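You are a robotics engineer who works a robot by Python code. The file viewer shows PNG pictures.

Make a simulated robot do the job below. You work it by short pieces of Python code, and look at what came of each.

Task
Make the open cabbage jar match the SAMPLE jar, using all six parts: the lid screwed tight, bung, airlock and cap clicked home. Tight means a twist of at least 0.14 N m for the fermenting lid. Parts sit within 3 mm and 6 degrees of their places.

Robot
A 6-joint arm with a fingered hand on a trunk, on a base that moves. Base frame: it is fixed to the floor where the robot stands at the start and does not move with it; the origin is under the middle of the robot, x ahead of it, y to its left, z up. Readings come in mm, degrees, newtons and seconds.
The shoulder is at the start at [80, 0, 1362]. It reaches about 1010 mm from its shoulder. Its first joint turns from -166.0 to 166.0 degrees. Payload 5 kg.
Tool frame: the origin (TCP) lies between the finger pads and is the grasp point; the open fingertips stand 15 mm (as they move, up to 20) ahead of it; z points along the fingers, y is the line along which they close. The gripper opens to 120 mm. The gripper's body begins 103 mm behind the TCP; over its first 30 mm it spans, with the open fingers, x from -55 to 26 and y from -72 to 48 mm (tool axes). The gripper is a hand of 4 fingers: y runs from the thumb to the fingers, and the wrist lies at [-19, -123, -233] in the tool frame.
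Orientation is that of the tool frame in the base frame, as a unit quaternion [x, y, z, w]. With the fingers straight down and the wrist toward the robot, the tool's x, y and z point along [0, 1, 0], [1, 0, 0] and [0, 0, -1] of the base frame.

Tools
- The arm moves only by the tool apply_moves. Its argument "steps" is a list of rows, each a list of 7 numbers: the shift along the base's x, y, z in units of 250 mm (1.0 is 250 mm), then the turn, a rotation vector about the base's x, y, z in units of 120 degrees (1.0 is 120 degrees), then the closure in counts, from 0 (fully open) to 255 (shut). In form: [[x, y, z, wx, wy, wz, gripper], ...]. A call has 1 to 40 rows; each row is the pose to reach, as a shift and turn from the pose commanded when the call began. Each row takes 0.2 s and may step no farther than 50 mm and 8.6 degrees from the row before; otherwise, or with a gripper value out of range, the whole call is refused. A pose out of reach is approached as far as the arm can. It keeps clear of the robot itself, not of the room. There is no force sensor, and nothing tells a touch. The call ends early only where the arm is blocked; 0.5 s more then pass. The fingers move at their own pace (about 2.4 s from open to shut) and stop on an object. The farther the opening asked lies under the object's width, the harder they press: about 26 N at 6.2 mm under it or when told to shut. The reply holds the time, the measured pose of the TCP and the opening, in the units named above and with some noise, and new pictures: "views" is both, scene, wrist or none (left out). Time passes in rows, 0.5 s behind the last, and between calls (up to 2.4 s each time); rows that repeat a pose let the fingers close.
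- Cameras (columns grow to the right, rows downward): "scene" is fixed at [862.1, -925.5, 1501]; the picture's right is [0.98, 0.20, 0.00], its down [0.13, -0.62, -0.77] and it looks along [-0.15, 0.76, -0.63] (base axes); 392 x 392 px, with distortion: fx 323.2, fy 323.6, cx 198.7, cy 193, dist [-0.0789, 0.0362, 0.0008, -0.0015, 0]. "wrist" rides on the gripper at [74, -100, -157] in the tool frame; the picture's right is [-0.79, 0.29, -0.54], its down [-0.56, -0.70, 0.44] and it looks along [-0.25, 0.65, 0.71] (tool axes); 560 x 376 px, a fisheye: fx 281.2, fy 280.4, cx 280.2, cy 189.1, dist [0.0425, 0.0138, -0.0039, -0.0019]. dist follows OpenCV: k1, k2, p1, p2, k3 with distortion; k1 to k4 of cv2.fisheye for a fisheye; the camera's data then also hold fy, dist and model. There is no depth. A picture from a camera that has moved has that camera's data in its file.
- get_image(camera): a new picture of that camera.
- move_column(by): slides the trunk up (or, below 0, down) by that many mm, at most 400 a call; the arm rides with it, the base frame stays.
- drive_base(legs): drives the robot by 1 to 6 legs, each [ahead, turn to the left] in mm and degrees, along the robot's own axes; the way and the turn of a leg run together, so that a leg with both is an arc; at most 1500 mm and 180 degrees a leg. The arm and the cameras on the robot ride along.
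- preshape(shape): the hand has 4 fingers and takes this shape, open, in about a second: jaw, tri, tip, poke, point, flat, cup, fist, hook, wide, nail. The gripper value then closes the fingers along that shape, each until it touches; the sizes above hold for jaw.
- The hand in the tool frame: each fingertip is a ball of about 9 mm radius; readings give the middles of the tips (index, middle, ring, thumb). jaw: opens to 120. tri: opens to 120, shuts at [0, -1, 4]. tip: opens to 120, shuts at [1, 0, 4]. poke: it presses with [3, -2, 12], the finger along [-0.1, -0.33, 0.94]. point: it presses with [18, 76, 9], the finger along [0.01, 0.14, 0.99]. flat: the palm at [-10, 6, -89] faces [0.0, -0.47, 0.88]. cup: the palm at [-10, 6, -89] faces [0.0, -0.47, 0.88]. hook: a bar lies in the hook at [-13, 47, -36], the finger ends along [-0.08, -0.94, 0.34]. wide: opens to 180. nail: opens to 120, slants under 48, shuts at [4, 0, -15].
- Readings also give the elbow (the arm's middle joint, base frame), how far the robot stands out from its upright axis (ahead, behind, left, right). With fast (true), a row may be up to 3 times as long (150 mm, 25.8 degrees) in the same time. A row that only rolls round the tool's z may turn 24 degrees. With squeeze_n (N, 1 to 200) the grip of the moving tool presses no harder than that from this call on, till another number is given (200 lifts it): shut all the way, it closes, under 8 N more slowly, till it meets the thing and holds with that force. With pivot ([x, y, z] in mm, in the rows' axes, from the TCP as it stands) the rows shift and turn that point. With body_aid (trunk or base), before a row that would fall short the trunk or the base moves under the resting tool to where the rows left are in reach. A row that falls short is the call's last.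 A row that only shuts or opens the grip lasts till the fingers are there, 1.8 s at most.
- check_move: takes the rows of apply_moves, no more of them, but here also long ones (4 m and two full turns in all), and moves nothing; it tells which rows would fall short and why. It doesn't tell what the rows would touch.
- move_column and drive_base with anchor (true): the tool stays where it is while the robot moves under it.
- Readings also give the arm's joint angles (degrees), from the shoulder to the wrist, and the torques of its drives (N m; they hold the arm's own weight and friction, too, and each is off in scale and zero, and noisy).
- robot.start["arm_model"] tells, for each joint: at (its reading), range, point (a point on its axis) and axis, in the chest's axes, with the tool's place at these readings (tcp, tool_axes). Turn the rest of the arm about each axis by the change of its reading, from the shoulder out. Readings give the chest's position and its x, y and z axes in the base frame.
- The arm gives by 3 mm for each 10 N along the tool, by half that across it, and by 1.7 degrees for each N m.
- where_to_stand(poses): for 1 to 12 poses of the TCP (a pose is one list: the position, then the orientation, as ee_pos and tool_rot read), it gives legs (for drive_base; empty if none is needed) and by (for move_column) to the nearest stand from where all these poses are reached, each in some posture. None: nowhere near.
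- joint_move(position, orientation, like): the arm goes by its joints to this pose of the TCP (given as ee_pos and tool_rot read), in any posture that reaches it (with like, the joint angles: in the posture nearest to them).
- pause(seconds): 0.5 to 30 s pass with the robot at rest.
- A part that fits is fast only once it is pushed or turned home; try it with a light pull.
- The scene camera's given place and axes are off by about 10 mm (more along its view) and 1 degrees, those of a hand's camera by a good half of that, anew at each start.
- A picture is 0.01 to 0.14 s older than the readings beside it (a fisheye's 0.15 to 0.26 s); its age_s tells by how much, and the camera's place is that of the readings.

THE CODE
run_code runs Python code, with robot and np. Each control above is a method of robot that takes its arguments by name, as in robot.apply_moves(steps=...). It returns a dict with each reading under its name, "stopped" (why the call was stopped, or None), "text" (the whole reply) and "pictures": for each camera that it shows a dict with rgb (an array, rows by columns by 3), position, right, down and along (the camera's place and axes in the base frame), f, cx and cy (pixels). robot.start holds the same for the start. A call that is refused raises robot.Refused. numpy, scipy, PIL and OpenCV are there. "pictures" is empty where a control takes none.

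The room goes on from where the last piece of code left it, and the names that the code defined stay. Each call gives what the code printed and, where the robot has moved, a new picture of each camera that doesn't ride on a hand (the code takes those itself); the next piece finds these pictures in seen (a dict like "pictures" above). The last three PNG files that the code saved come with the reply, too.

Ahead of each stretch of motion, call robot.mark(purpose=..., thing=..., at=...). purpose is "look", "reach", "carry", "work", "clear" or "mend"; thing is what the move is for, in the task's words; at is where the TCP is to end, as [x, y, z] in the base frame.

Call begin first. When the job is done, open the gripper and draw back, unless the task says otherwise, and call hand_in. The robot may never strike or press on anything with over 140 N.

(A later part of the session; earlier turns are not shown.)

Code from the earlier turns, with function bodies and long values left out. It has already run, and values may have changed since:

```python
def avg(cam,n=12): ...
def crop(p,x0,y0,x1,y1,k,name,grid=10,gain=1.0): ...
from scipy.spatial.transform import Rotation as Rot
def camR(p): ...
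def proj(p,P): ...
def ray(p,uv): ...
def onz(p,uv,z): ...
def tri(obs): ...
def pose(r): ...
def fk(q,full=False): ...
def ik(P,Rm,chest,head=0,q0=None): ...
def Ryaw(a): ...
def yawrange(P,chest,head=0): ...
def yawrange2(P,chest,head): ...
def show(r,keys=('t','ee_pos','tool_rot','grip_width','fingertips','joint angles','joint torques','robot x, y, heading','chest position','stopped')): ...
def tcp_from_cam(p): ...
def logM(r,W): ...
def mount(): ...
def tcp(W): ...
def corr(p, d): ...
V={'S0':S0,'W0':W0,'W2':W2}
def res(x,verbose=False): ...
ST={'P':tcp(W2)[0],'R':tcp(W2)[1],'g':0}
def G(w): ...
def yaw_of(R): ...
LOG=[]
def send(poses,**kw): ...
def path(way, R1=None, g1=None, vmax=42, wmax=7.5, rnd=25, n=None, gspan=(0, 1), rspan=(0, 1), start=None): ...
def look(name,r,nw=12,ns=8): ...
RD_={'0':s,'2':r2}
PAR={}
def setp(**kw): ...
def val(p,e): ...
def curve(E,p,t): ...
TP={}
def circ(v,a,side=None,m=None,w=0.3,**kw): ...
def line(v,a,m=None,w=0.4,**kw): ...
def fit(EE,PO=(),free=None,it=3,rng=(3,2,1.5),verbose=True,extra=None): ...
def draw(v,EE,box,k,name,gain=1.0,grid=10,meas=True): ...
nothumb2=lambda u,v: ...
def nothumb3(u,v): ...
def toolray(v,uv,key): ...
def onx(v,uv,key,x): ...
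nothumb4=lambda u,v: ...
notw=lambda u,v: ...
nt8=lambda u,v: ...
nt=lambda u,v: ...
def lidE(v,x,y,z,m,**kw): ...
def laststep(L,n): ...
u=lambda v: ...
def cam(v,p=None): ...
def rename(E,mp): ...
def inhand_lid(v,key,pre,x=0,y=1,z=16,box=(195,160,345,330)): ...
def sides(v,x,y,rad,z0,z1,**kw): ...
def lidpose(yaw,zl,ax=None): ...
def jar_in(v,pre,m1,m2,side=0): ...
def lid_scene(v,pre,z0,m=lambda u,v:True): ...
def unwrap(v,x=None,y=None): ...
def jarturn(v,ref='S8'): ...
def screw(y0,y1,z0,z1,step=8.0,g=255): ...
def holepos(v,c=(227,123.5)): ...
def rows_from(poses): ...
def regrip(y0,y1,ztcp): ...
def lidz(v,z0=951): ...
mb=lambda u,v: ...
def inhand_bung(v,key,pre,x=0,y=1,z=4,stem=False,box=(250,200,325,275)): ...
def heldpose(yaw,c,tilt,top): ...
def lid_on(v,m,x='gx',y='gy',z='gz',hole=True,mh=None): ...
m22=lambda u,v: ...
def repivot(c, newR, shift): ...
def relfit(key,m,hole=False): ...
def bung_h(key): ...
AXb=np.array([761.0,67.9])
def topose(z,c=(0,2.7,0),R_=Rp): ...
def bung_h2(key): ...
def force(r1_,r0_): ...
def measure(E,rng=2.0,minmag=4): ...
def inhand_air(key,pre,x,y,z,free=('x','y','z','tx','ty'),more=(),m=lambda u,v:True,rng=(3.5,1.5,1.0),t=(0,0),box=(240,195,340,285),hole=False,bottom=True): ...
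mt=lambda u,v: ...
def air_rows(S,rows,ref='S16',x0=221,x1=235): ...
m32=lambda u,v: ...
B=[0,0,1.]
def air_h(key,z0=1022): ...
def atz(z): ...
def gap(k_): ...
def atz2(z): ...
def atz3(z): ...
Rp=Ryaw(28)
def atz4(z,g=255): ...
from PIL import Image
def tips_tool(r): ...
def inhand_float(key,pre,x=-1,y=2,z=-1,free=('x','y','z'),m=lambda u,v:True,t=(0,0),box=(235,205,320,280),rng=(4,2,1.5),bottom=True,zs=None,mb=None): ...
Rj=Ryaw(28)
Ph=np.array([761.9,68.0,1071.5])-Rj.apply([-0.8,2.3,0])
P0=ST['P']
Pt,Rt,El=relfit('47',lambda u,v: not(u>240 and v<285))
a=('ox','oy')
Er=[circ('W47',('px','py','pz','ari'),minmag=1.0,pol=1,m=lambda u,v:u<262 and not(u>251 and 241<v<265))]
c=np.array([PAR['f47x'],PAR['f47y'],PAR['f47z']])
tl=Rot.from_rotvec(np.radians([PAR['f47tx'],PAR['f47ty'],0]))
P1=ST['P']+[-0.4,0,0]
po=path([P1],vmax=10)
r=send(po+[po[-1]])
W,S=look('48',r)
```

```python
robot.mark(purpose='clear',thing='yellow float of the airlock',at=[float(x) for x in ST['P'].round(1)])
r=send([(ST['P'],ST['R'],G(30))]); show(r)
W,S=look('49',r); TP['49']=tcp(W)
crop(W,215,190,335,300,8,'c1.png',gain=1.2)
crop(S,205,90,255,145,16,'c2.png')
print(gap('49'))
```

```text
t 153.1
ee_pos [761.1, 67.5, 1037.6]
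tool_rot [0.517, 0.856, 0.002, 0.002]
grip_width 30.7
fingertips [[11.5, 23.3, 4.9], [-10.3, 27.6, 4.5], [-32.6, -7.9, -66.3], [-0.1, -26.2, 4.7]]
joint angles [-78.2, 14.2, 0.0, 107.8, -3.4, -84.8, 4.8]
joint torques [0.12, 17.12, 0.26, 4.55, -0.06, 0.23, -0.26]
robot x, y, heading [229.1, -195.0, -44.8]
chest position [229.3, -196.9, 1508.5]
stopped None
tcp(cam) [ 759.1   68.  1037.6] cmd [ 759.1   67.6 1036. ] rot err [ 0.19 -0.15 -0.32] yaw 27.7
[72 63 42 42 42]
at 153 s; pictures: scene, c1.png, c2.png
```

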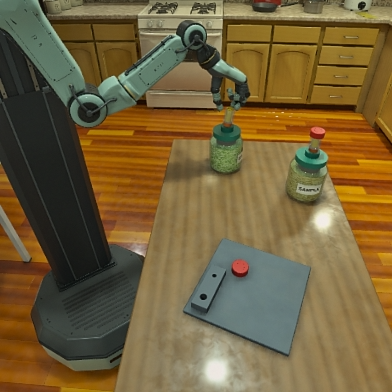

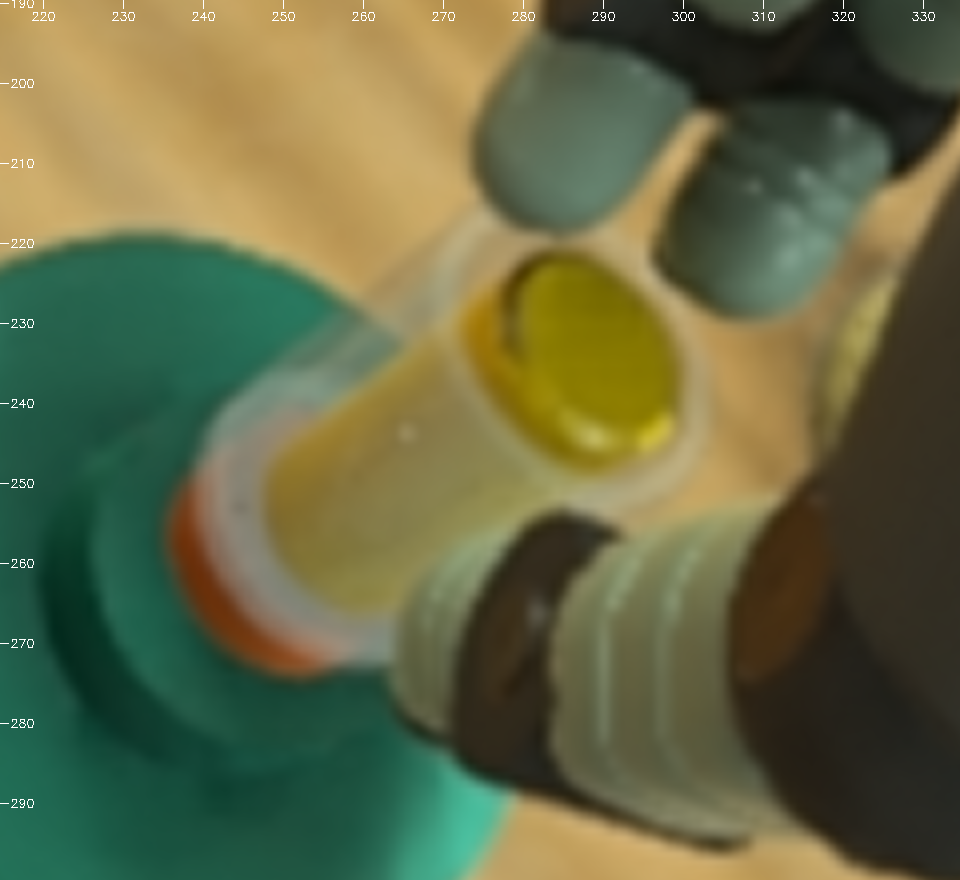

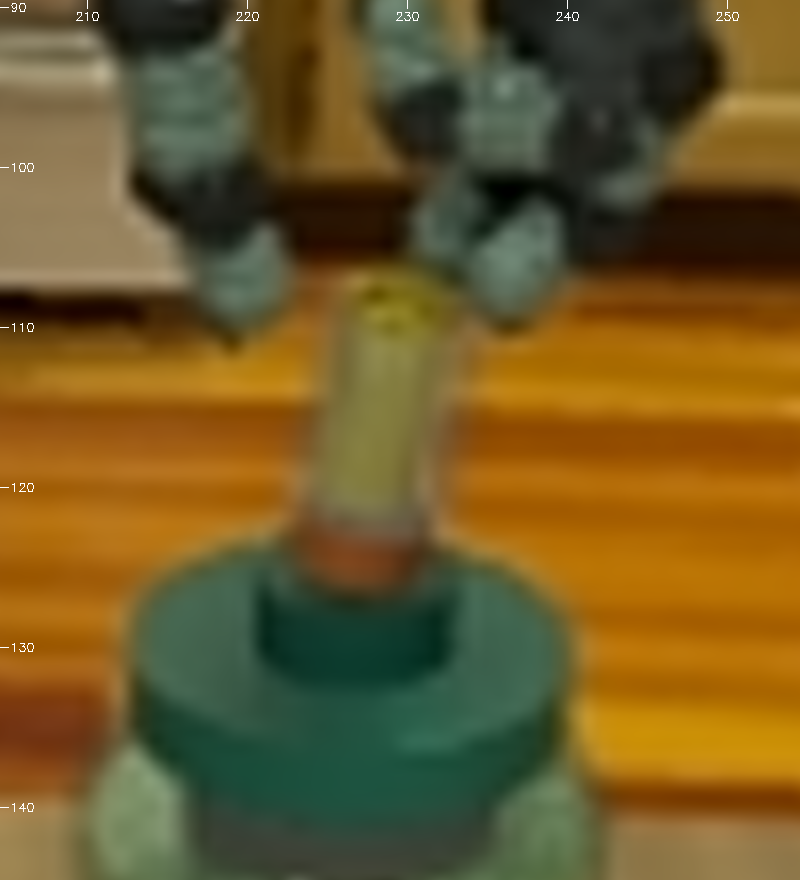

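```python
print(AXb, yaw_of(Rp))
for r_ in LOG[-26:]:
    print(r_['t'],r_['ee_pos'],r_['grip_width'],r_['fingertips'][0],r_['fingertips'][1],r_['fingertips'][3],r_['joint torques'])
Pt,Rt,El=relfit('49',lambda u,v: not(u>250 and v>228))
print(Pt)
setp(px=766,py=70,pz=1023.5)
Er=[circ('W49',('px','py','pz','aro'),minmag=1.0,m=lambda u,v:v<252 and not(v<222 and u>274) and not(u>296 and v<232))]
Ef=[circ('W49',('qx2','qy2','qz2','fr'),side='far')]
setp(qx2=766,qy2=70,qz2=1026.5)
fit(Ef,free=['qx2','qy2'],rng=(4,3,1.5))
PAR['px'],PAR['py']=PAR['qx2'],PAR['qy2']
fit(Er,free=['px','py'],rng=(2,1.5,1.5))
draw('W49',El+Er+Ef,(215,200,320,295),9,'b.png',gain=1.2)
```

```text
[761.   67.9] 27.999999999999996
97.0 [756.2, 66.2, 981.9] 22.3 [11.5, 20.5, 4.0] [-11.6, 21.4, 3.0] [0.1, -17.3, 3.3] [-1.53, 15.71, -0.29, 7.33, -0.07, 0.58, -0.18]
97.7 [756.9, 67.4, 986.2] 22.2 [11.5, 20.5, 4.0] [-11.6, 21.4, 3.0] [-0.5, -17.8, 3.2] [-0.48, 17.21, 0.25, 7.43, -0.17, 0.62, -0.13]
102.4 [756.7, 67.3, 994.3] 0.1 [10.8, 9.7, 4.5] [-11.0, 5.2, 5.1] [-0.7, -7.4, 3.1] [-0.02, 19.18, -0.93, 7.94, -0.29, 0.79, -0.14]
103.9 [758.1, 67.8, 992.5] 0.1 [12.3, 5.8, 4.8] [-11.6, 3.4, 4.8] [1.0, -4.0, 2.6] [1.23, 6.36, -0.34, -3.55, -0.51, -1.07, -0.48]
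106.2 [758.7, 66.7, 1000.7] 38.6 [10.4, 29.0, 5.2] [-11.0, 29.3, 3.3] [0.2, -29.5, 3.8] [-0.02, 18.31, 0.36, 7.69, -0.26, 0.97, -0.08]
110.3 [799.6, -448.7, 860.6] 55.4 [11.9, 37.2, 5.4] [-10.9, 37.2, 4.6] [0.1, -38.1, 2.9] [-1.34, 16.54, -0.23, 8.31, 0.24, 0.94, 0.02]
112.9 [800.3, -447.5, 862.8] 26.6 [11.6, 21.0, 5.6] [-12.0, 23.4, 4.6] [-0.2, -22.7, 3.1] [-0.26, 16.18, -0.29, 8.03, 0.19, 0.56, -0.13]
117.8 [759.4, 68.1, 1032.4] 27.4 [11.3, 22.1, 3.4] [-12.0, 23.4, 4.6] [-0.2, -22.7, 3.1] [0.23, 19.82, -0.5, 7.14, -0.23, 0.77, -0.15]
119.3 [758.2, 69.5, 1012.9] 27.4 [11.3, 22.1, 3.4] [-12.0, 23.4, 4.6] [-0.2, -22.7, 3.1] [-0.95, 18.94, 0.03, 7.79, -0.28, 0.87, -0.03]
121.0 [759.6, 69.1, 1003.8] 26.3 [11.2, 20.1, 4.1] [-9.9, 23.0, 4.3] [-0.2, -21.9, 2.3] [-0.76, 10.68, -0.87, -0.79, -0.29, -0.7, -0.23]
122.7 [759.6, 69.2, 1010.8] 25.9 [11.2, 21.3, 4.5] [-11.8, 23.0, 4.3] [-0.3, -23.1, 2.4] [-0.01, 18.75, -0.02, 7.77, -0.45, 0.95, -0.03]
124.4 [759.8, 68.9, 1002.7] 26.3 [11.4, 19.6, 4.3] [-12.1, 22.8, 4.2] [0.0, -22.6, 3.4] [0.45, 7.89, 0.01, -2.5, -0.52, -1.19, -0.28]
125.9 [760.1, 69.5, 1005.6] 25.5 [12.0, 19.9, 3.9] [-12.0, 23.0, 4.1] [0.0, -22.6, 3.4] [-0.15, 18.51, -0.33, 6.52, -0.41, 0.76, -0.11]
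126.8 [760.0, 69.0, 1007.1] 26.6 [11.3, 20.7, 4.2] [-12.0, 23.0, 4.1] [0.1, -22.7, 2.5] [-0.69, 19.73, -0.68, 7.89, -0.16, 0.77, -0.07]
128.7 [759.4, 70.8, 1000.1] 27.7 [10.5, 18.8, 4.2] [-13.5, 22.7, 3.7] [-0.4, -21.8, 2.9] [0.87, -1.51, 0.1, -9.71, -0.9, -3.15, -0.43]
130.0 [759.8, 69.2, 1002.6] 25.5 [10.8, 20.8, 4.4] [-13.2, 23.1, 4.0] [-0.4, -21.8, 2.9] [0.27, 15.95, 0.55, 6.99, -0.3, -0.09, -0.2]
131.1 [759.6, 68.1, 1005.4] 25.7 [10.8, 20.8, 4.4] [-12.1, 23.5, 3.8] [1.0, -22.2, 3.6] [0.76, 17.58, -1.47, 7.65, -0.2, 0.34, -0.12]
133.4 [760.7, 69.4, 1006.3] 51.4 [12.1, 35.5, 5.6] [-11.0, 35.0, 4.8] [-0.2, -35.8, 3.1] [-0.84, 19.16, -0.38, 6.76, -0.28, 0.84, 0.04]
135.5 [760.4, 66.5, 1005.7] 29.2 [10.4, 22.6, 3.7] [-11.5, 22.7, 4.0] [1.2, -23.1, 2.8] [-0.31, 19.31, -0.31, 7.23, -0.16, 0.79, -0.14]
136.8 [759.2, 67.9, 1001.9] 27.9 [10.4, 22.6, 3.7] [-11.0, 21.9, 4.0] [1.2, -23.1, 2.8] [-0.88, 7.22, 0.13, -3.29, 0.04, -1.52, -0.21]
140.2 [759.4, 66.1, 1044.8] 53.3 [11.3, 35.9, 4.8] [-11.4, 36.3, 3.9] [1.0, -36.9, 3.9] [-0.31, 20.08, -0.18, 6.49, -0.24, 0.79, -0.12]
144.0 [827.6, -333.1, 853.3] 37.0 [10.9, 28.0, 4.5] [-11.1, 27.8, 5.6] [0.2, -29.2, 3.4] [-0.85, 15.97, -0.65, 7.55, -0.14, 0.95, -0.08]
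145.4 [828.4, -333.5, 852.1] 13.5 [10.9, 16.1, 5.6] [-11.0, 15.9, 5.4] [-0.4, -16.9, 3.7] [-0.69, 16.86, -0.6, 7.88, 0.01, 0.8, -0.03]
149.7 [759.3, 69.0, 1071.8] 12.6 [12.1, 15.3, 4.4] [-12.7, 15.2, 5.0] [0.6, -17.3, 2.5] [-1.26, 19.33, 0.06, 6.84, -0.12, 0.94, -0.1]
151.4 [761.8, 67.0, 1037.8] 12.7 [10.3, 14.8, 4.7] [-12.3, 14.7, 3.9] [1.1, -17.0, 3.7] [-0.12, 16.91, -0.65, 5.69, -0.3, 0.23, 0.0]
153.1 [761.1, 67.5, 1037.6] 30.7 [11.5, 23.3, 4.9] [-10.3, 27.6, 4.5] [-0.1, -26.2, 4.7] [0.12, 17.12, 0.26, 4.55, -0.06, 0.23, -0.26]
W49 ('gx', 'gy', 'gz', 'lr') 29 mean -0.03 rms 0.18
W49 ('gx', 'gy', 'gz+lzb-lz', 'lrb') 18 mean 0.00 rms 0.32
W49 ('gx', 'gy', 'gz', 'lrb') 22 mean 0.21 rms 0.32

W49nx=-0.71±0.19, W49ny=-0.97±0.07, W49nz=1.24±0.43
[ 758.34137872   67.0115451  1038.85007776]

qx2=769.10±0.19, qy2=69.88±0.16

px=771.57±0.16, py=70.92±0.15
at 153 s; pictures: b.png
```

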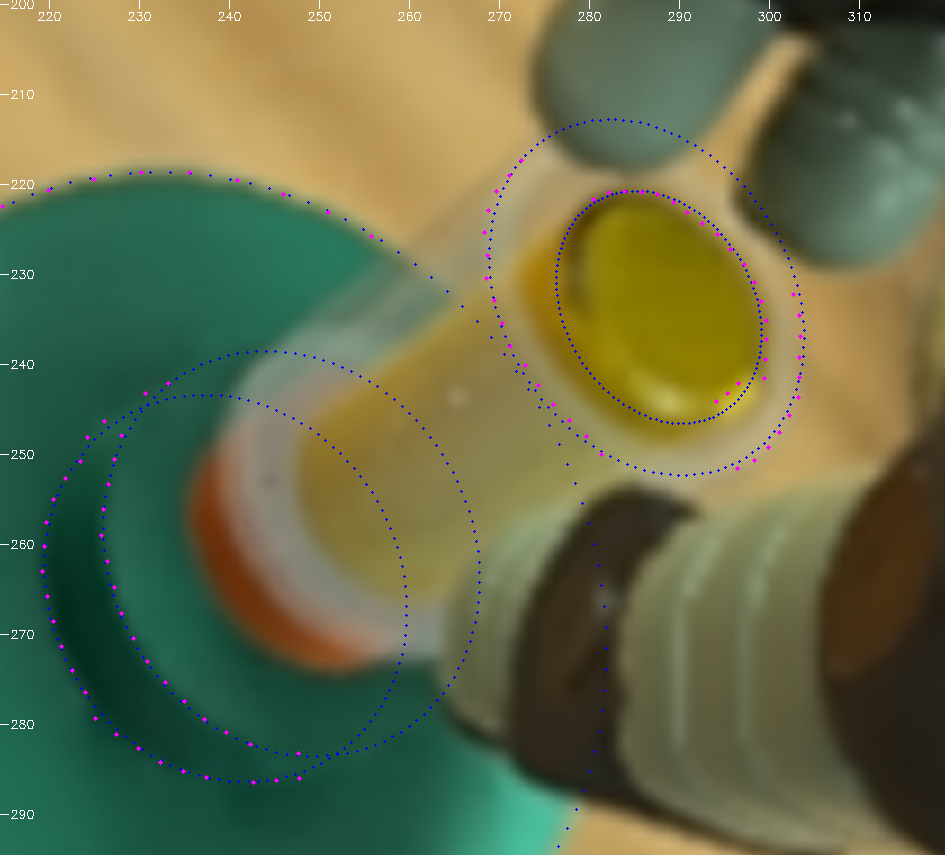

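```python
P1=ST['P']+[0.4,0.1,5.0]
robot.mark(purpose='mend',thing='airlock and bung, pushed out of their seat',at=[float(x) for x in P1.round(1)])
r=send([(P1,ST['R'],ST['g']),(P1,ST['R'],G(42)),(P1,ST['R'],G(56))]); show(r)
W,S=look('50',r); TP['50']=tcp(W)
crop(W,215,190,335,300,8,'c1.png',gain=1.2)
crop(S,205,90,255,145,16,'c2.png')
print(gap('50'))
```

```text
t 155.0
ee_pos [761.0, 68.5, 1040.8]
tool_rot [0.516, 0.856, 0.001, -0.001]
grip_width 52.6
fingertips [[12.6, 37.6, 4.6], [-11.4, 37.3, 5.6], [-32.6, -7.9, -66.3], [-0.3, -38.5, 3.5]]
joint angles [-78.2, 14.5, 0.0, 108.0, -3.3, -85.5, 4.8]
joint torques [0.55, 19.83, -0.88, 6.94, -0.19, 0.79, -0.08]
robot x, y, heading [229.1, -195.0, -44.8]
chest position [229.7, -196.6, 1508.5]
stopped None
tcp(cam) [ 759.8   68.6 1040.9] cmd [ 759.5   67.7 1041. ] rot err [-0.02 -0.09 -0.13] yaw 27.9
[66 63 44 40 42]
at 155 s; pictures: scene, c1.png, c2.png
```

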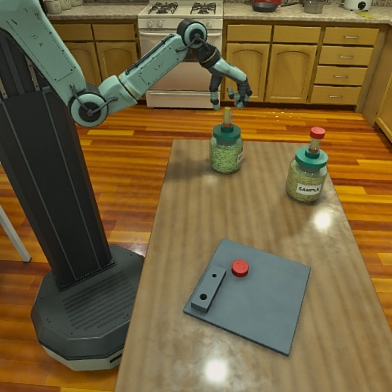

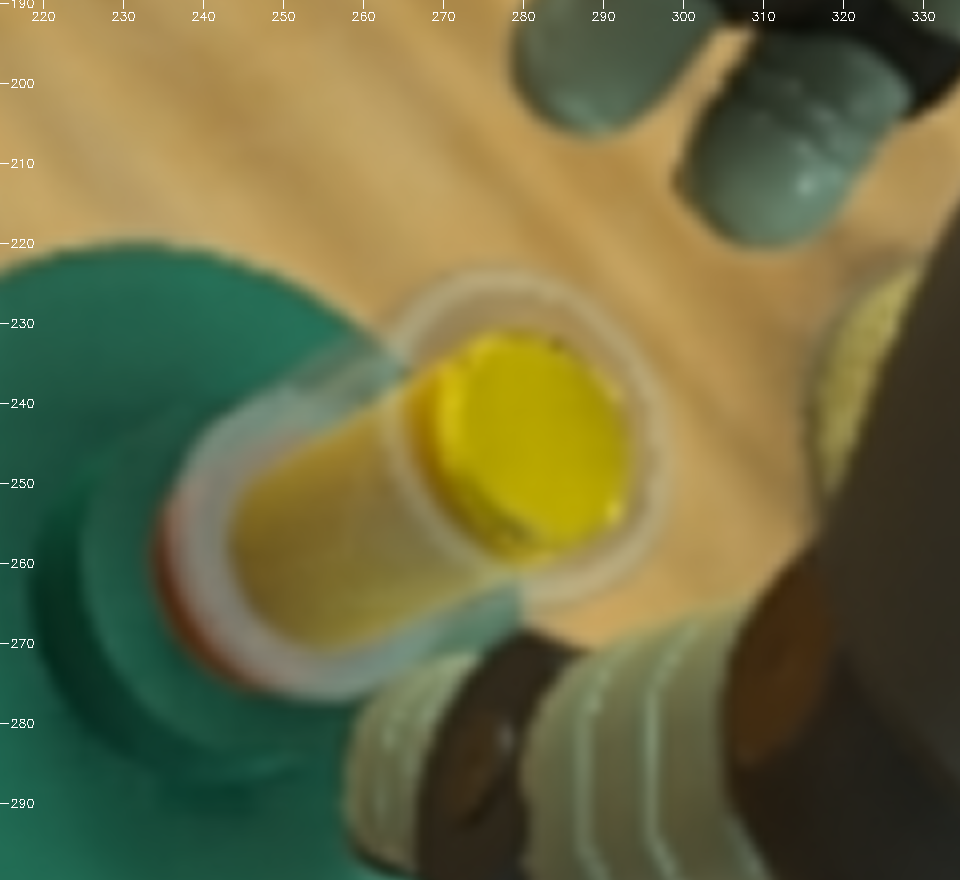

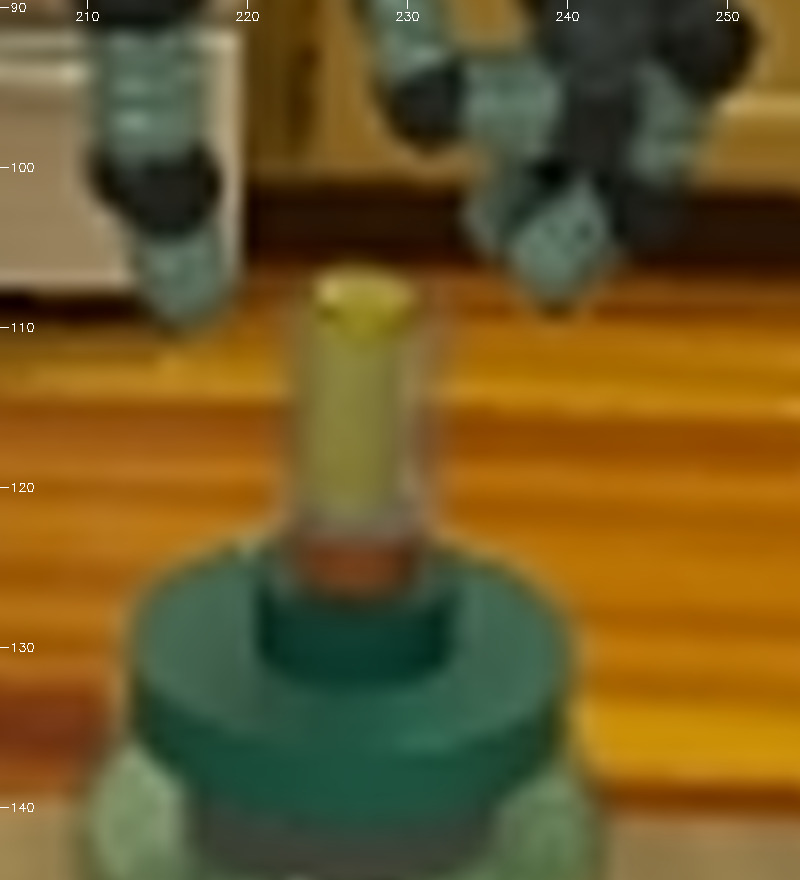

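```python
Pt,Rt,El=relfit('50',lambda u,v: not(u>250 and v>228))
print(Pt)
setp(px=762,py=67.4,pz=1023.6,qx2=760,qy2=67,qz2=1026.5,qx3=760,qy3=67,qz3=981.3,bx2=762,by2=67.4)
v='W50'
Er=[circ(v,('px','py','pz','ari'),minmag=1.0,pol=1,m=lambda u,v:not(u<284 and v>236)),circ(v,('px','py','pz','aro'),minmag=1.0,pol=-1,ch=B,m=lambda u,v:not(u<284 and v>232),w=.5)]
Eb=[circ(v,('bx2','by2','pz-aH','arb'),side='near',minmag=1.5,w=.3,m=lambda u,v:u<258,pol=-1,ch=B)]
Ef=[circ(v,('qx2','qy2','qz2','fr'),side='far'),circ(v,('qx3','qy3','qz2-fH','frb'),side='near')]
fit(Er+Eb,free=['px','py','bx2','by2'],rng=(3,1.5,1.5),verbose=2)
fit(Ef,free=['qx2','qy2','qx3','qy3'],rng=(4,2,1.5),verbose=2)
draw('W50',El+Er+Eb+Ef,(215,205,310,295),10,'b.png',gain=1.2)
a=crop(S,214,100,240,135,24,None); b=crop(S,302,124,328,159,24,None)
Image.fromarray(np.hstack([a,b])).save('c2.png')
```

```text
W50 ('gx', 'gy', 'gz', 'lr') 30 mean 0.00 rms 0.22
W50 ('gx', 'gy', 'gz+lzb-lz', 'lrb') 19 mean -0.05 rms 0.40
W50 ('gx', 'gy', 'gz', 'lrb') 22 mean 0.09 rms 0.44

W50nx=-1.14±0.18, W50ny=-1.12±0.07, W50nz=1.21±0.41
[ 758.62977226   67.47038303 1042.06829065]
W50 ('px', 'py', 'pz', 'ari') 35 mean -0.17 rms 0.28
W50 ('px', 'py', 'pz', 'aro') 34 mean -0.35 rms 0.28
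W50 ('bx2', 'by2', 'pz-aH', 'arb') 22 mean -0.15 rms 0.33

px=763.28±0.09, py=67.04±0.07, bx2=760.96±0.10, by2=67.37±0.13
W50 ('qx2', 'qy2', 'qz2', 'fr') 20 mean 0.02 rms 0.40
W50 ('qx3', 'qy3', 'qz2-fH', 'frb') 15 mean 0.00 rms 0.08

qx2=760.54±0.15, qy2=66.54±0.11, qx3=760.04±0.11, qy3=66.39±0.11
at 155 s; pictures: b.png, c2.png
```

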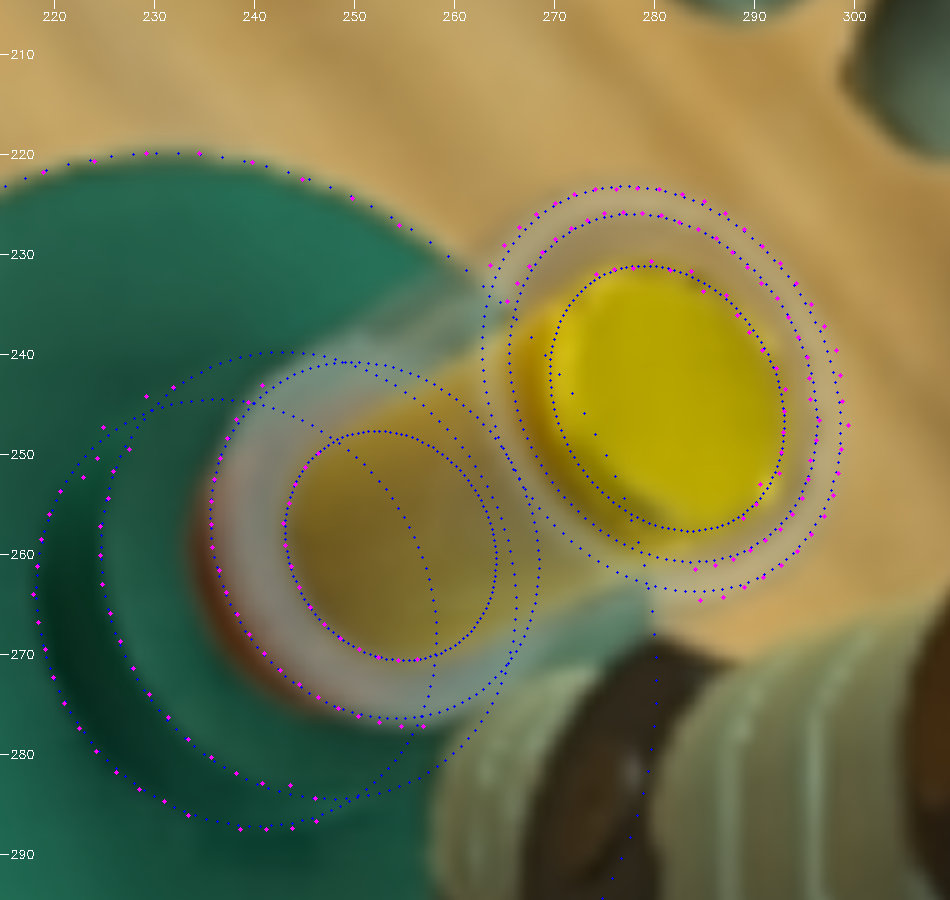

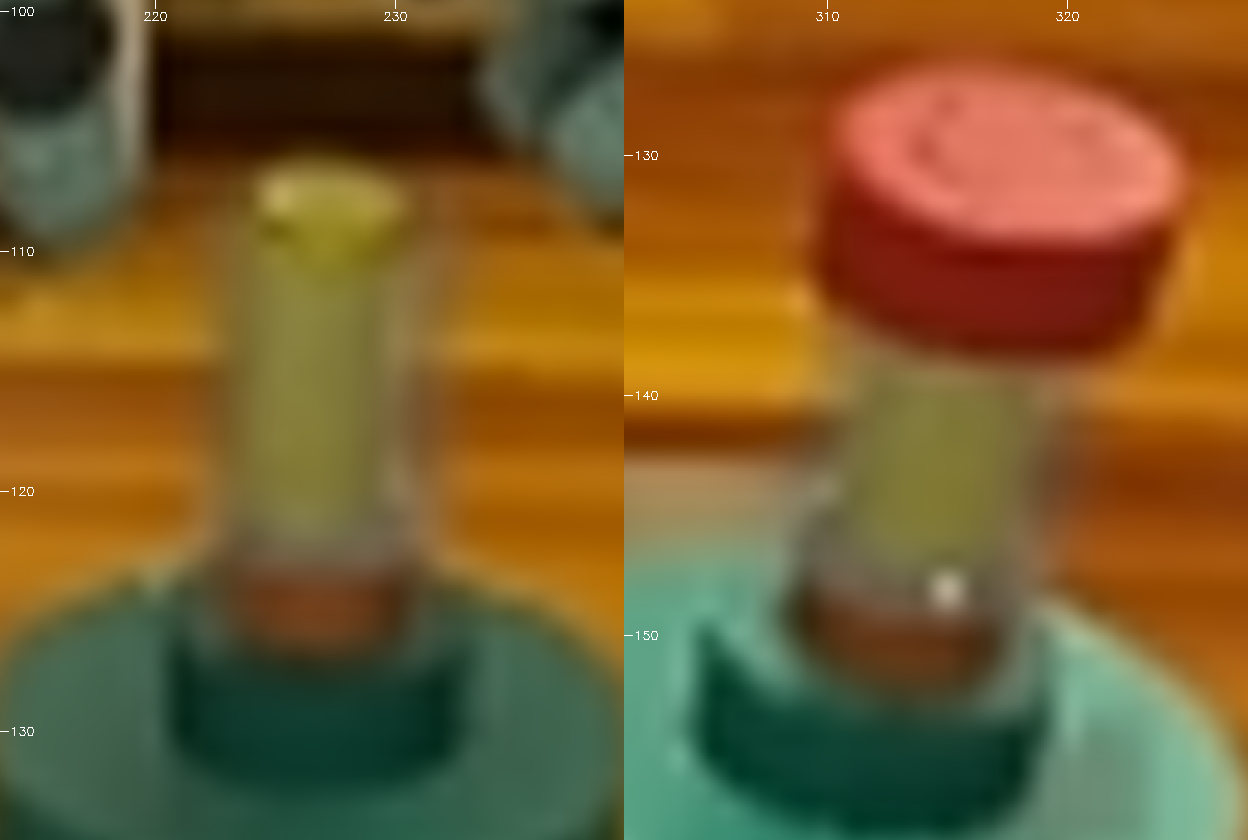

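```python
np.set_printoptions(linewidth=220,suppress=True)
S50=avg('scene',24); V['S50']=S50
ref=V['S16']['rgb']
xs=np.arange(219,236)
print(xs)
for nm in ['S45','S48','S50']:
    im=V[nm]['rgb']
    print(nm)
    for rows in [(111,114),(115,118),(118,121)]:
        sl=slice(*rows)
        print(' B ',np.round((im[sl,219:236,2]-ref[sl,219:236,2]).mean(0)).astype(int))
        print(' RG',np.round(((im[sl,219:236,1]-im[sl,219:236,0])-(ref[sl,219:236,1]-ref[sl,219:236,0])).mean(0)).astype(int))
C=cam('S50')
for z in [977,990,1003,1022,1027]: print(z,proj(C,np.array([[761.8,67.4,z],[764.8,67.4,z]])).round(2).tolist())
```

```text
[219 220 221 222 223 224 225 226 227 228 229 230 231 232 233 234 235]
S45
 B  [ 0  3 13 27 42 58 67 72 75 75 70 66 53 38 23  9  2]
 RG [ 0  1  4 13 23 29 32 34 35 35 33 31 28 20 10  4  1]
 B  [ 0  2 10 25 43 58 70 74 80 76 72 65 46 30 10  0  0]
 RG [ 0  1  5 16 28 37 42 46 48 47 43 38 31 19  8  2  0]
 B  [ 1  4 15 32 50 68 80 77 83 79 76 68 45 29 15  3  0]
 RG [ 0  2  8 19 31 39 43 47 49 47 44 40 33 20  8  1  0]
S48
 B  [ 4 11 22 32 47 57 45 51 48 47 47 46 55 43 28 20  8]
 RG [ 1  3  9 18 28 39 47 51 51 51 50 47 39 29 19  9  3]
 B  [ 3  5 12 25 41 57 61 64 61 60 59 56 45 30 10  0  0]
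 RG [-1  0  5 16 30 43 52 57 58 57 55 49 36 20  7  1 -1]
 B  [ 4  8 18 36 53 71 79 74 79 76 75 68 46 32 16  3  0]
 RG [-1  1  7 19 33 43 49 54 55 53 50 44 34 20  7  0 -1]
S50
 B  [ 0  1 12 26 37 47 55 55 50 49 47 61 55 38 24  9  2]
 RG [-2 -1  3 14 29 42 49 50 50 50 46 40 31 21 10  3  0]
 B  [ 1  3 11 23 36 51 60 59 57 56 56 62 45 32 11  1  0]
 RG [-1  0  6 19 37 51 57 59 58 57 53 45 33 20  8  1 -1]
 B  [ 2  5 17 34 39 45 49 49 49 47 50 67 50 34 17  3  0]
 RG [-1  1  8 23 41 53 58 59 59 59 56 48 36 21  8  1 -1]
977 [[226.99, 121.84], [227.87, 121.92]]
990 [[227.19, 118.37], [228.07, 118.45]]
1003 [[227.38, 114.86], [228.27, 114.93]]
1022 [[227.67, 109.62], [228.57, 109.7]]
1027 [[227.74, 108.22], [228.65, 108.3]]
at 155 s; pictures: none, as the robot has not moved
```

```python
Rm=Ryaw(-30)
Pm=np.array([761.9,68.0,1006.0])-Rm.apply([-0.8,2.5,0])
po=path([Pm],R1=Rm,wmax=8.0)
print(len(po),robot.check_move(steps=rows_from(po+[(Pm+[0,0,-16],Rm,ST['g'])]))['text'])
robot.mark(purpose='mend',thing='airlock and bung, to be pressed home again',at=[float(x) for x in Pm.round(1)])
r=send(po+[po[-1]]); show(r)
W,S=look('51',r); TP['51']=tcp(W)
crop(W,225,175,355,300,8,'c1.png',gain=1.2)
crop(S,200,90,255,145,16,'c2.png')
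```

```text
10 every row is in reach
fingertips at the last pose, as now bent (base frame): [[798.0, 62.0, 985.0], [787.0, 42.0, 985.0], [737.0, 46.0, 1056.0], [727.0, 89.0, 986.0]]
t 157.6
ee_pos [760.1, 70.3, 1006.6]
tool_rot [0.866, 0.499, 0.002, 0.001]
grip_width 52.6
fingertips [[12.6, 37.6, 4.6], [-11.4, 37.3, 5.6], [-32.6, -7.9, -66.3], [-0.3, -38.5, 3.5]]
joint angles [-90.7, 21.2, 0.0, 91.6, -36.5, -99.9, 65.5]
joint torques [-0.56, 20.43, -0.07, 6.58, -1.17, 0.05, -0.12]
robot x, y, heading [229.1, -195.0, -44.8]
chest position [229.7, -196.6, 1508.5]
stopped None
tcp(cam) [ 760.1   69.8 1005.7] cmd [ 760.1   69.9 1006. ] rot err [ 0.08 -0.17 -0.03] yaw -30.0
at 158 s; pictures: scene, c1.png, c2.png
```

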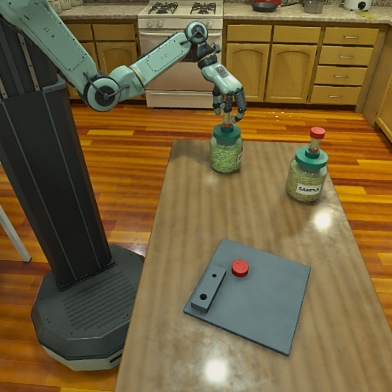

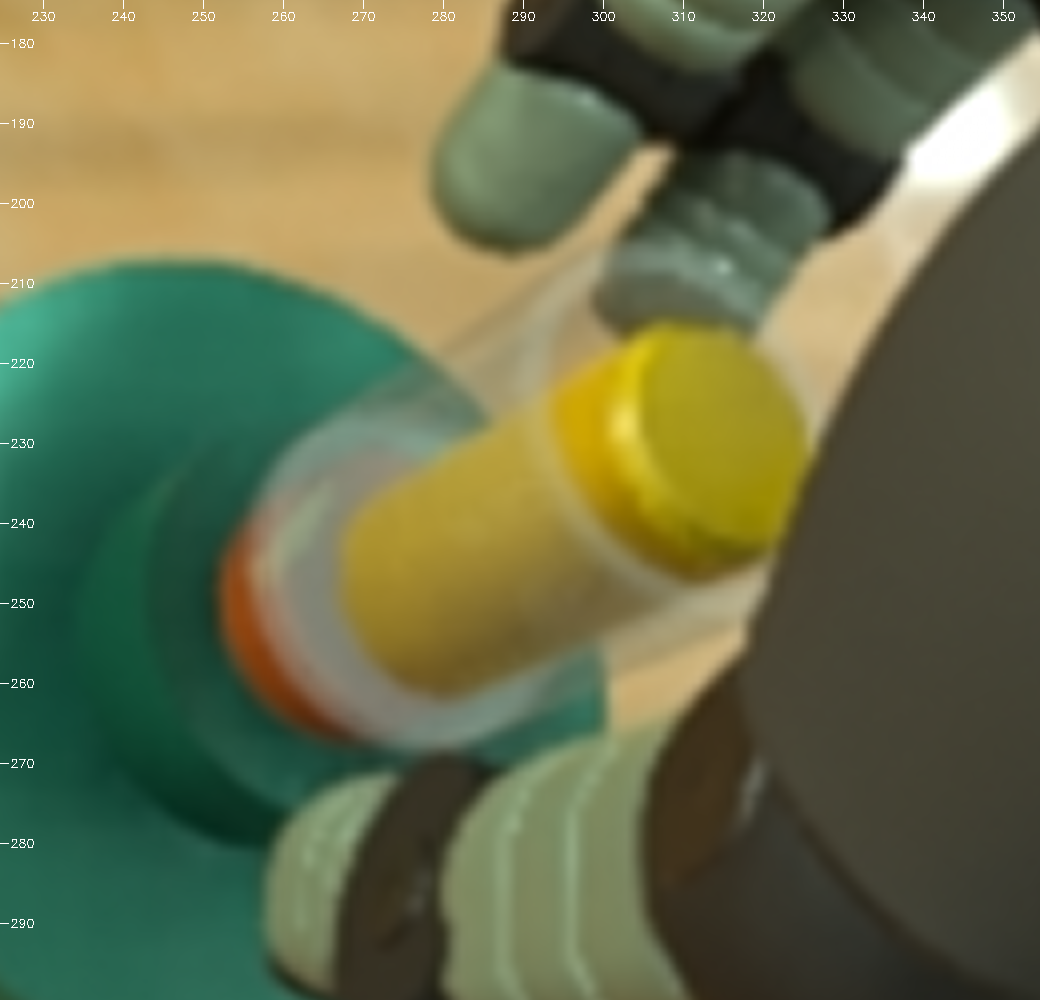

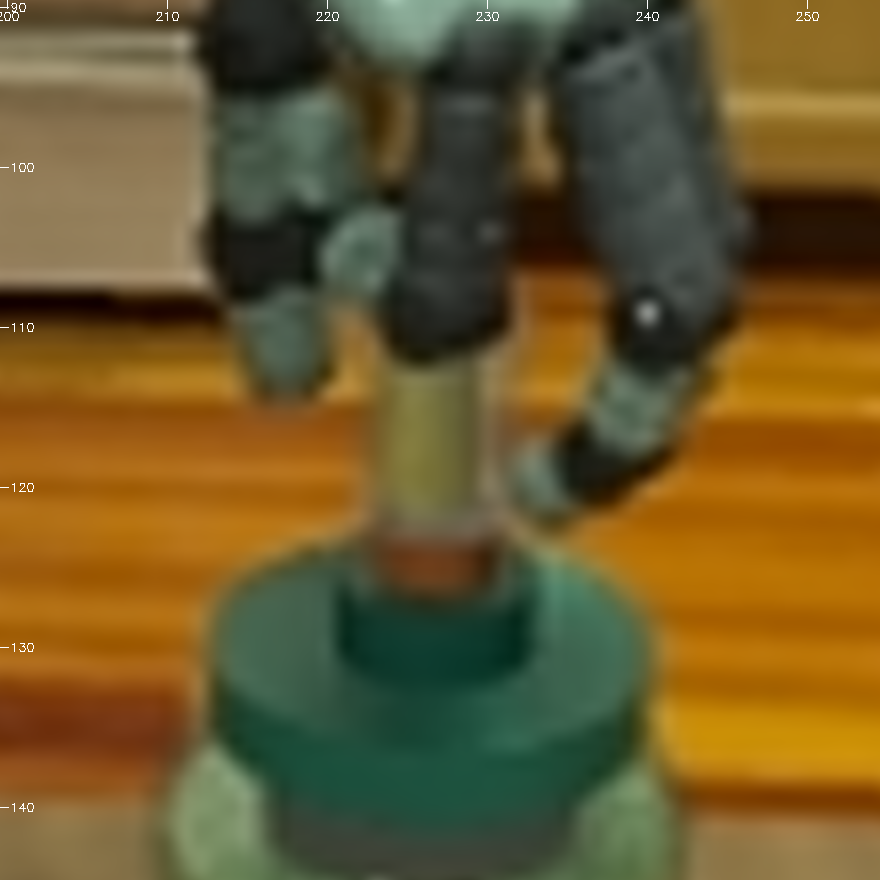

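```python
Pt,Rt,El=relfit('51',lambda u,v: not(u>255 and v>262) and not(u>265 and v>212))
print(Pt)
setp(px=762.5,py=67.2,pz=1024.5,qx2=760,qy2=66.5,qz2=1027.5,qx3=760,qy3=66.5,qz3=982,bx2=761.5,by2=67.4,bz2=978.5,frt=10.4,ari=14.2,aro2=16.8,arb=16.7,frb=10.65)
def AE(v,mr,mo,mb,mf,mfb):
    return [circ(v,('px','py','pz','ari'),minmag=1.0,pol=1,ch=B,m=mr),
            circ(v,('px','py','pz','aro2'),minmag=1.0,pol=-1,ch=B,m=mo,w=.5),
            circ(v,('bx2','by2','bz2','arb'),side='near',minmag=1.5,w=.3,m=mb,pol=-1,ch=B),
            circ(v,('qx2','qy2','qz2','frt'),side='far',m=mf),
            circ(v,('qx3','qy3','qz3','frb'),side='near',m=mfb,w=.2)]
E50=AE('W50',lambda u,v:True,lambda u,v:not(u<284 and v>232),lambda u,v:u<258,None,None)
E51=AE('W51',lambda u,v:u<318 and v>214,lambda u,v:u<318 and (v>246 or (v<222 and u<297)),lambda u,v:u<284,lambda u,v:v<232,None)
fr_=['px','py','pz','bx2','by2','bz2','qx2','qy2','qz2','qx3','qy3','qz3']
fit(E50+E51,free=fr_,rng=(3,2,1.5),verbose=2)
draw('W51',El+E51,(235,190,335,285),10,'b.png',gain=1.2)
draw('W50',E50,(215,205,310,295),10,'a.png',gain=1.2)
ax=lambda z: np.array([PAR['bx2'],PAR['by2']])+(np.array([PAR['px'],PAR['py']])-[PAR['bx2'],PAR['by2']])*(z-PAR['bz2'])/(PAR['pz']-PAR['bz2'])
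print('top off',np.array([PAR['qx2'],PAR['qy2']])-ax(PAR['qz2']),'bottom off',np.array([PAR['qx3'],PAR['qy3']])-ax(PAR['qz3']))
print('axis in tool',Rt.inv().apply(np.r_[761.7,67.35,Pt[2]]-Pt), Rt.inv().apply(np.r_[ax(1002),Pt[2]]-Pt))
```

```text
W51 ('gx', 'gy', 'gz', 'lr') 26 mean -0.01 rms 0.20
W51 ('gx', 'gy', 'gz+lzb-lz', 'lrb') 15 mean -0.19 rms 0.19
W51 ('gx', 'gy', 'gz', 'lrb') 17 mean 0.24 rms 0.33

W51nx=0.09±0.13, W51ny=0.80±0.17, W51nz=0.77±0.42
[ 760.15460568   70.634055   1006.51896093]
W50 ('px', 'py', 'pz', 'ari') 40 mean 0.05 rms 0.27
W50 ('px', 'py', 'pz', 'aro2') 34 mean -0.08 rms 0.28
W50 ('bx2', 'by2', 'bz2', 'arb') 22 mean -0.17 rms 0.35
W50 ('qx2', 'qy2', 'qz2', 'frt') 20 mean -0.09 rms 0.43
W50 ('qx3', 'qy3', 'qz3', 'frb') 15 mean -0.01 rms 0.09
W51 ('px', 'py', 'pz', 'ari') 22 mean 0.13 rms 0.34
W51 ('px', 'py', 'pz', 'aro2') 12 mean -0.36 rms 0.35
W51 ('bx2', 'by2', 'bz2', 'arb') 23 mean -0.19 rms 0.40
W51 ('qx2', 'qy2', 'qz2', 'frt') 15 mean 0.23 rms 0.43
W51 ('qx3', 'qy3', 'qz3', 'frb') 16 mean 0.07 rms 0.22

px=761.62±0.10, py=67.29±0.06, pz=1025.50±0.13, bx2=761.18±0.16, by2=67.43±0.14, bz2=978.26±0.32, qx2=758.83±0.19, qy2=66.89±0.12, qz2=1029.21±0.22, qx3=759.01±0.11, qy3=66.54±0.09, qz3=983.22±0.20
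top off [-2.81937477 -0.39353117] bottom off [-2.20735037 -0.87792711]
axis in tool [-2.06990192  2.98140351 -0.00007121] [-2.21296367  2.71553958 -0.00097863]
at 158 s; pictures: b.png, a.png
```

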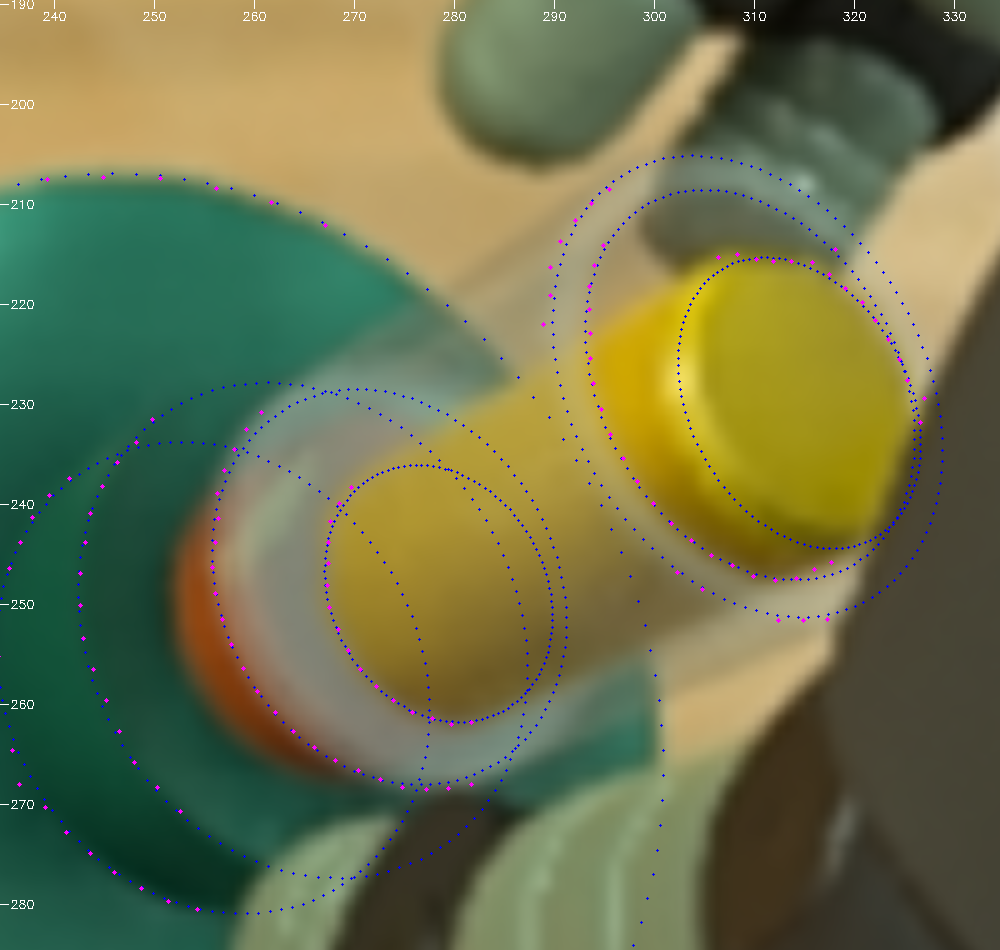

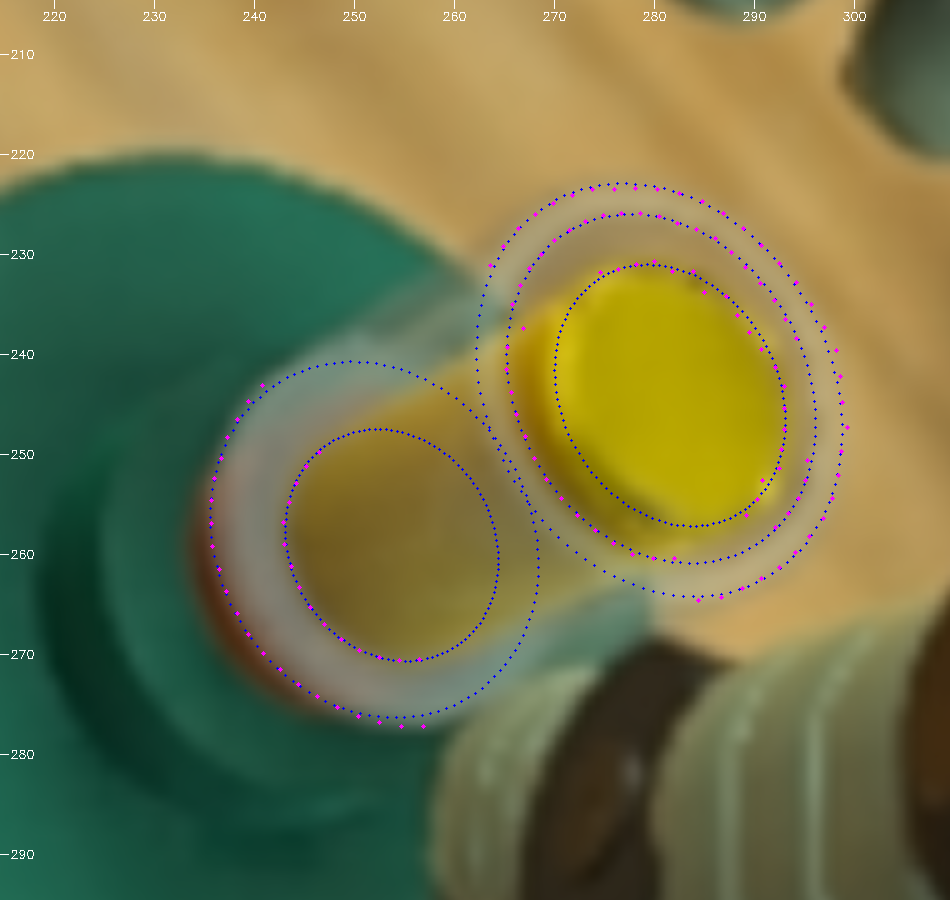

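```python
Pg=ST['P'].copy(); Rg=ST['R']
yt=Rg.apply([0,1,0])
def atd(d): return Pg+np.array([0,0,-d])-0.056*max(d-1.3,0)*yt
robot.mark(purpose='mend',thing='airlock and bung, to be pressed home again',at=[float(x) for x in atd(4).round(1)])
r=send([(Pg,Rg,255)],squeeze_n=24); show(r); rfree=r
W,S=look('52',r); TP['52']=tcp(W); print(gap('52'))
crop(W,225,175,355,300,8,'c1.png',gain=1.2)
r=send([(atd(d),Rg,255) for d in (3,7,11,15,15)]); show(r)
W,S=look('53',r); TP['53']=tcp(W); print(gap('53'),force(r,rfree))
crop(W,225,175,355,300,8,'c2.png',gain=1.2)
Image.fromarray(np.hstack([crop(V['S'+k],212,102,243,138,14,None) for k in ('48','51','52','53')])).save('c3.png')
```

```text
t 159.1
ee_pos [760.4, 70.1, 1006.4]
tool_rot [0.866, 0.499, 0.001, 0.001]
grip_width 26.7
fingertips [[12.6, 22.2, 4.5], [-11.7, 23.2, 4.1], [-33.3, -8.8, -66.4], [0.6, -23.0, 2.7]]
joint angles [-90.7, 21.2, 0.0, 91.6, -36.5, -99.9, 65.4]
joint torques [-0.69, 20.24, -0.44, 6.44, -1.22, 0.2, -0.02]
robot x, y, heading [229.2, -195.0, -44.8]
chest position [229.9, -196.6, 1508.4]
stopped None
tcp(cam) [ 760.3   69.6 1005.5] cmd [ 760.1   69.9 1006. ] rot err [ 0.05 -0.17  0.  ] yaw -30.0
[59 57 41 42 45]
t 160.3
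ee_pos [760.1, 70.4, 1001.7]
tool_rot [0.867, 0.499, 0.004, 0.0]
grip_width 26.2
fingertips [[11.6, 21.1, 4.8], [-11.7, 23.2, 4.1], [-32.6, -5.0, -76.3], [-0.2, -21.3, 2.5]]
joint angles [-90.7, 21.2, 0.0, 90.5, -36.4, -99.0, 66.2]
joint torques [-1.17, 11.06, 0.5, -0.41, 1.19, -1.04, -0.26]
robot x, y, heading [229.1, -195.0, -44.8]
chest position [228.4, -198.7, 1508.8]
stopped None
tcp(cam) [ 760.5   69.6 1002.3] cmd [759.5  70.3 991. ] rot err [ 0.16 -0.47 -0.18] yaw -30.2
[57 56 60 52 43] [ 0.7 -1.  17.8]
at 160 s; pictures: scene, c1.png, c2.png, c3.png
```

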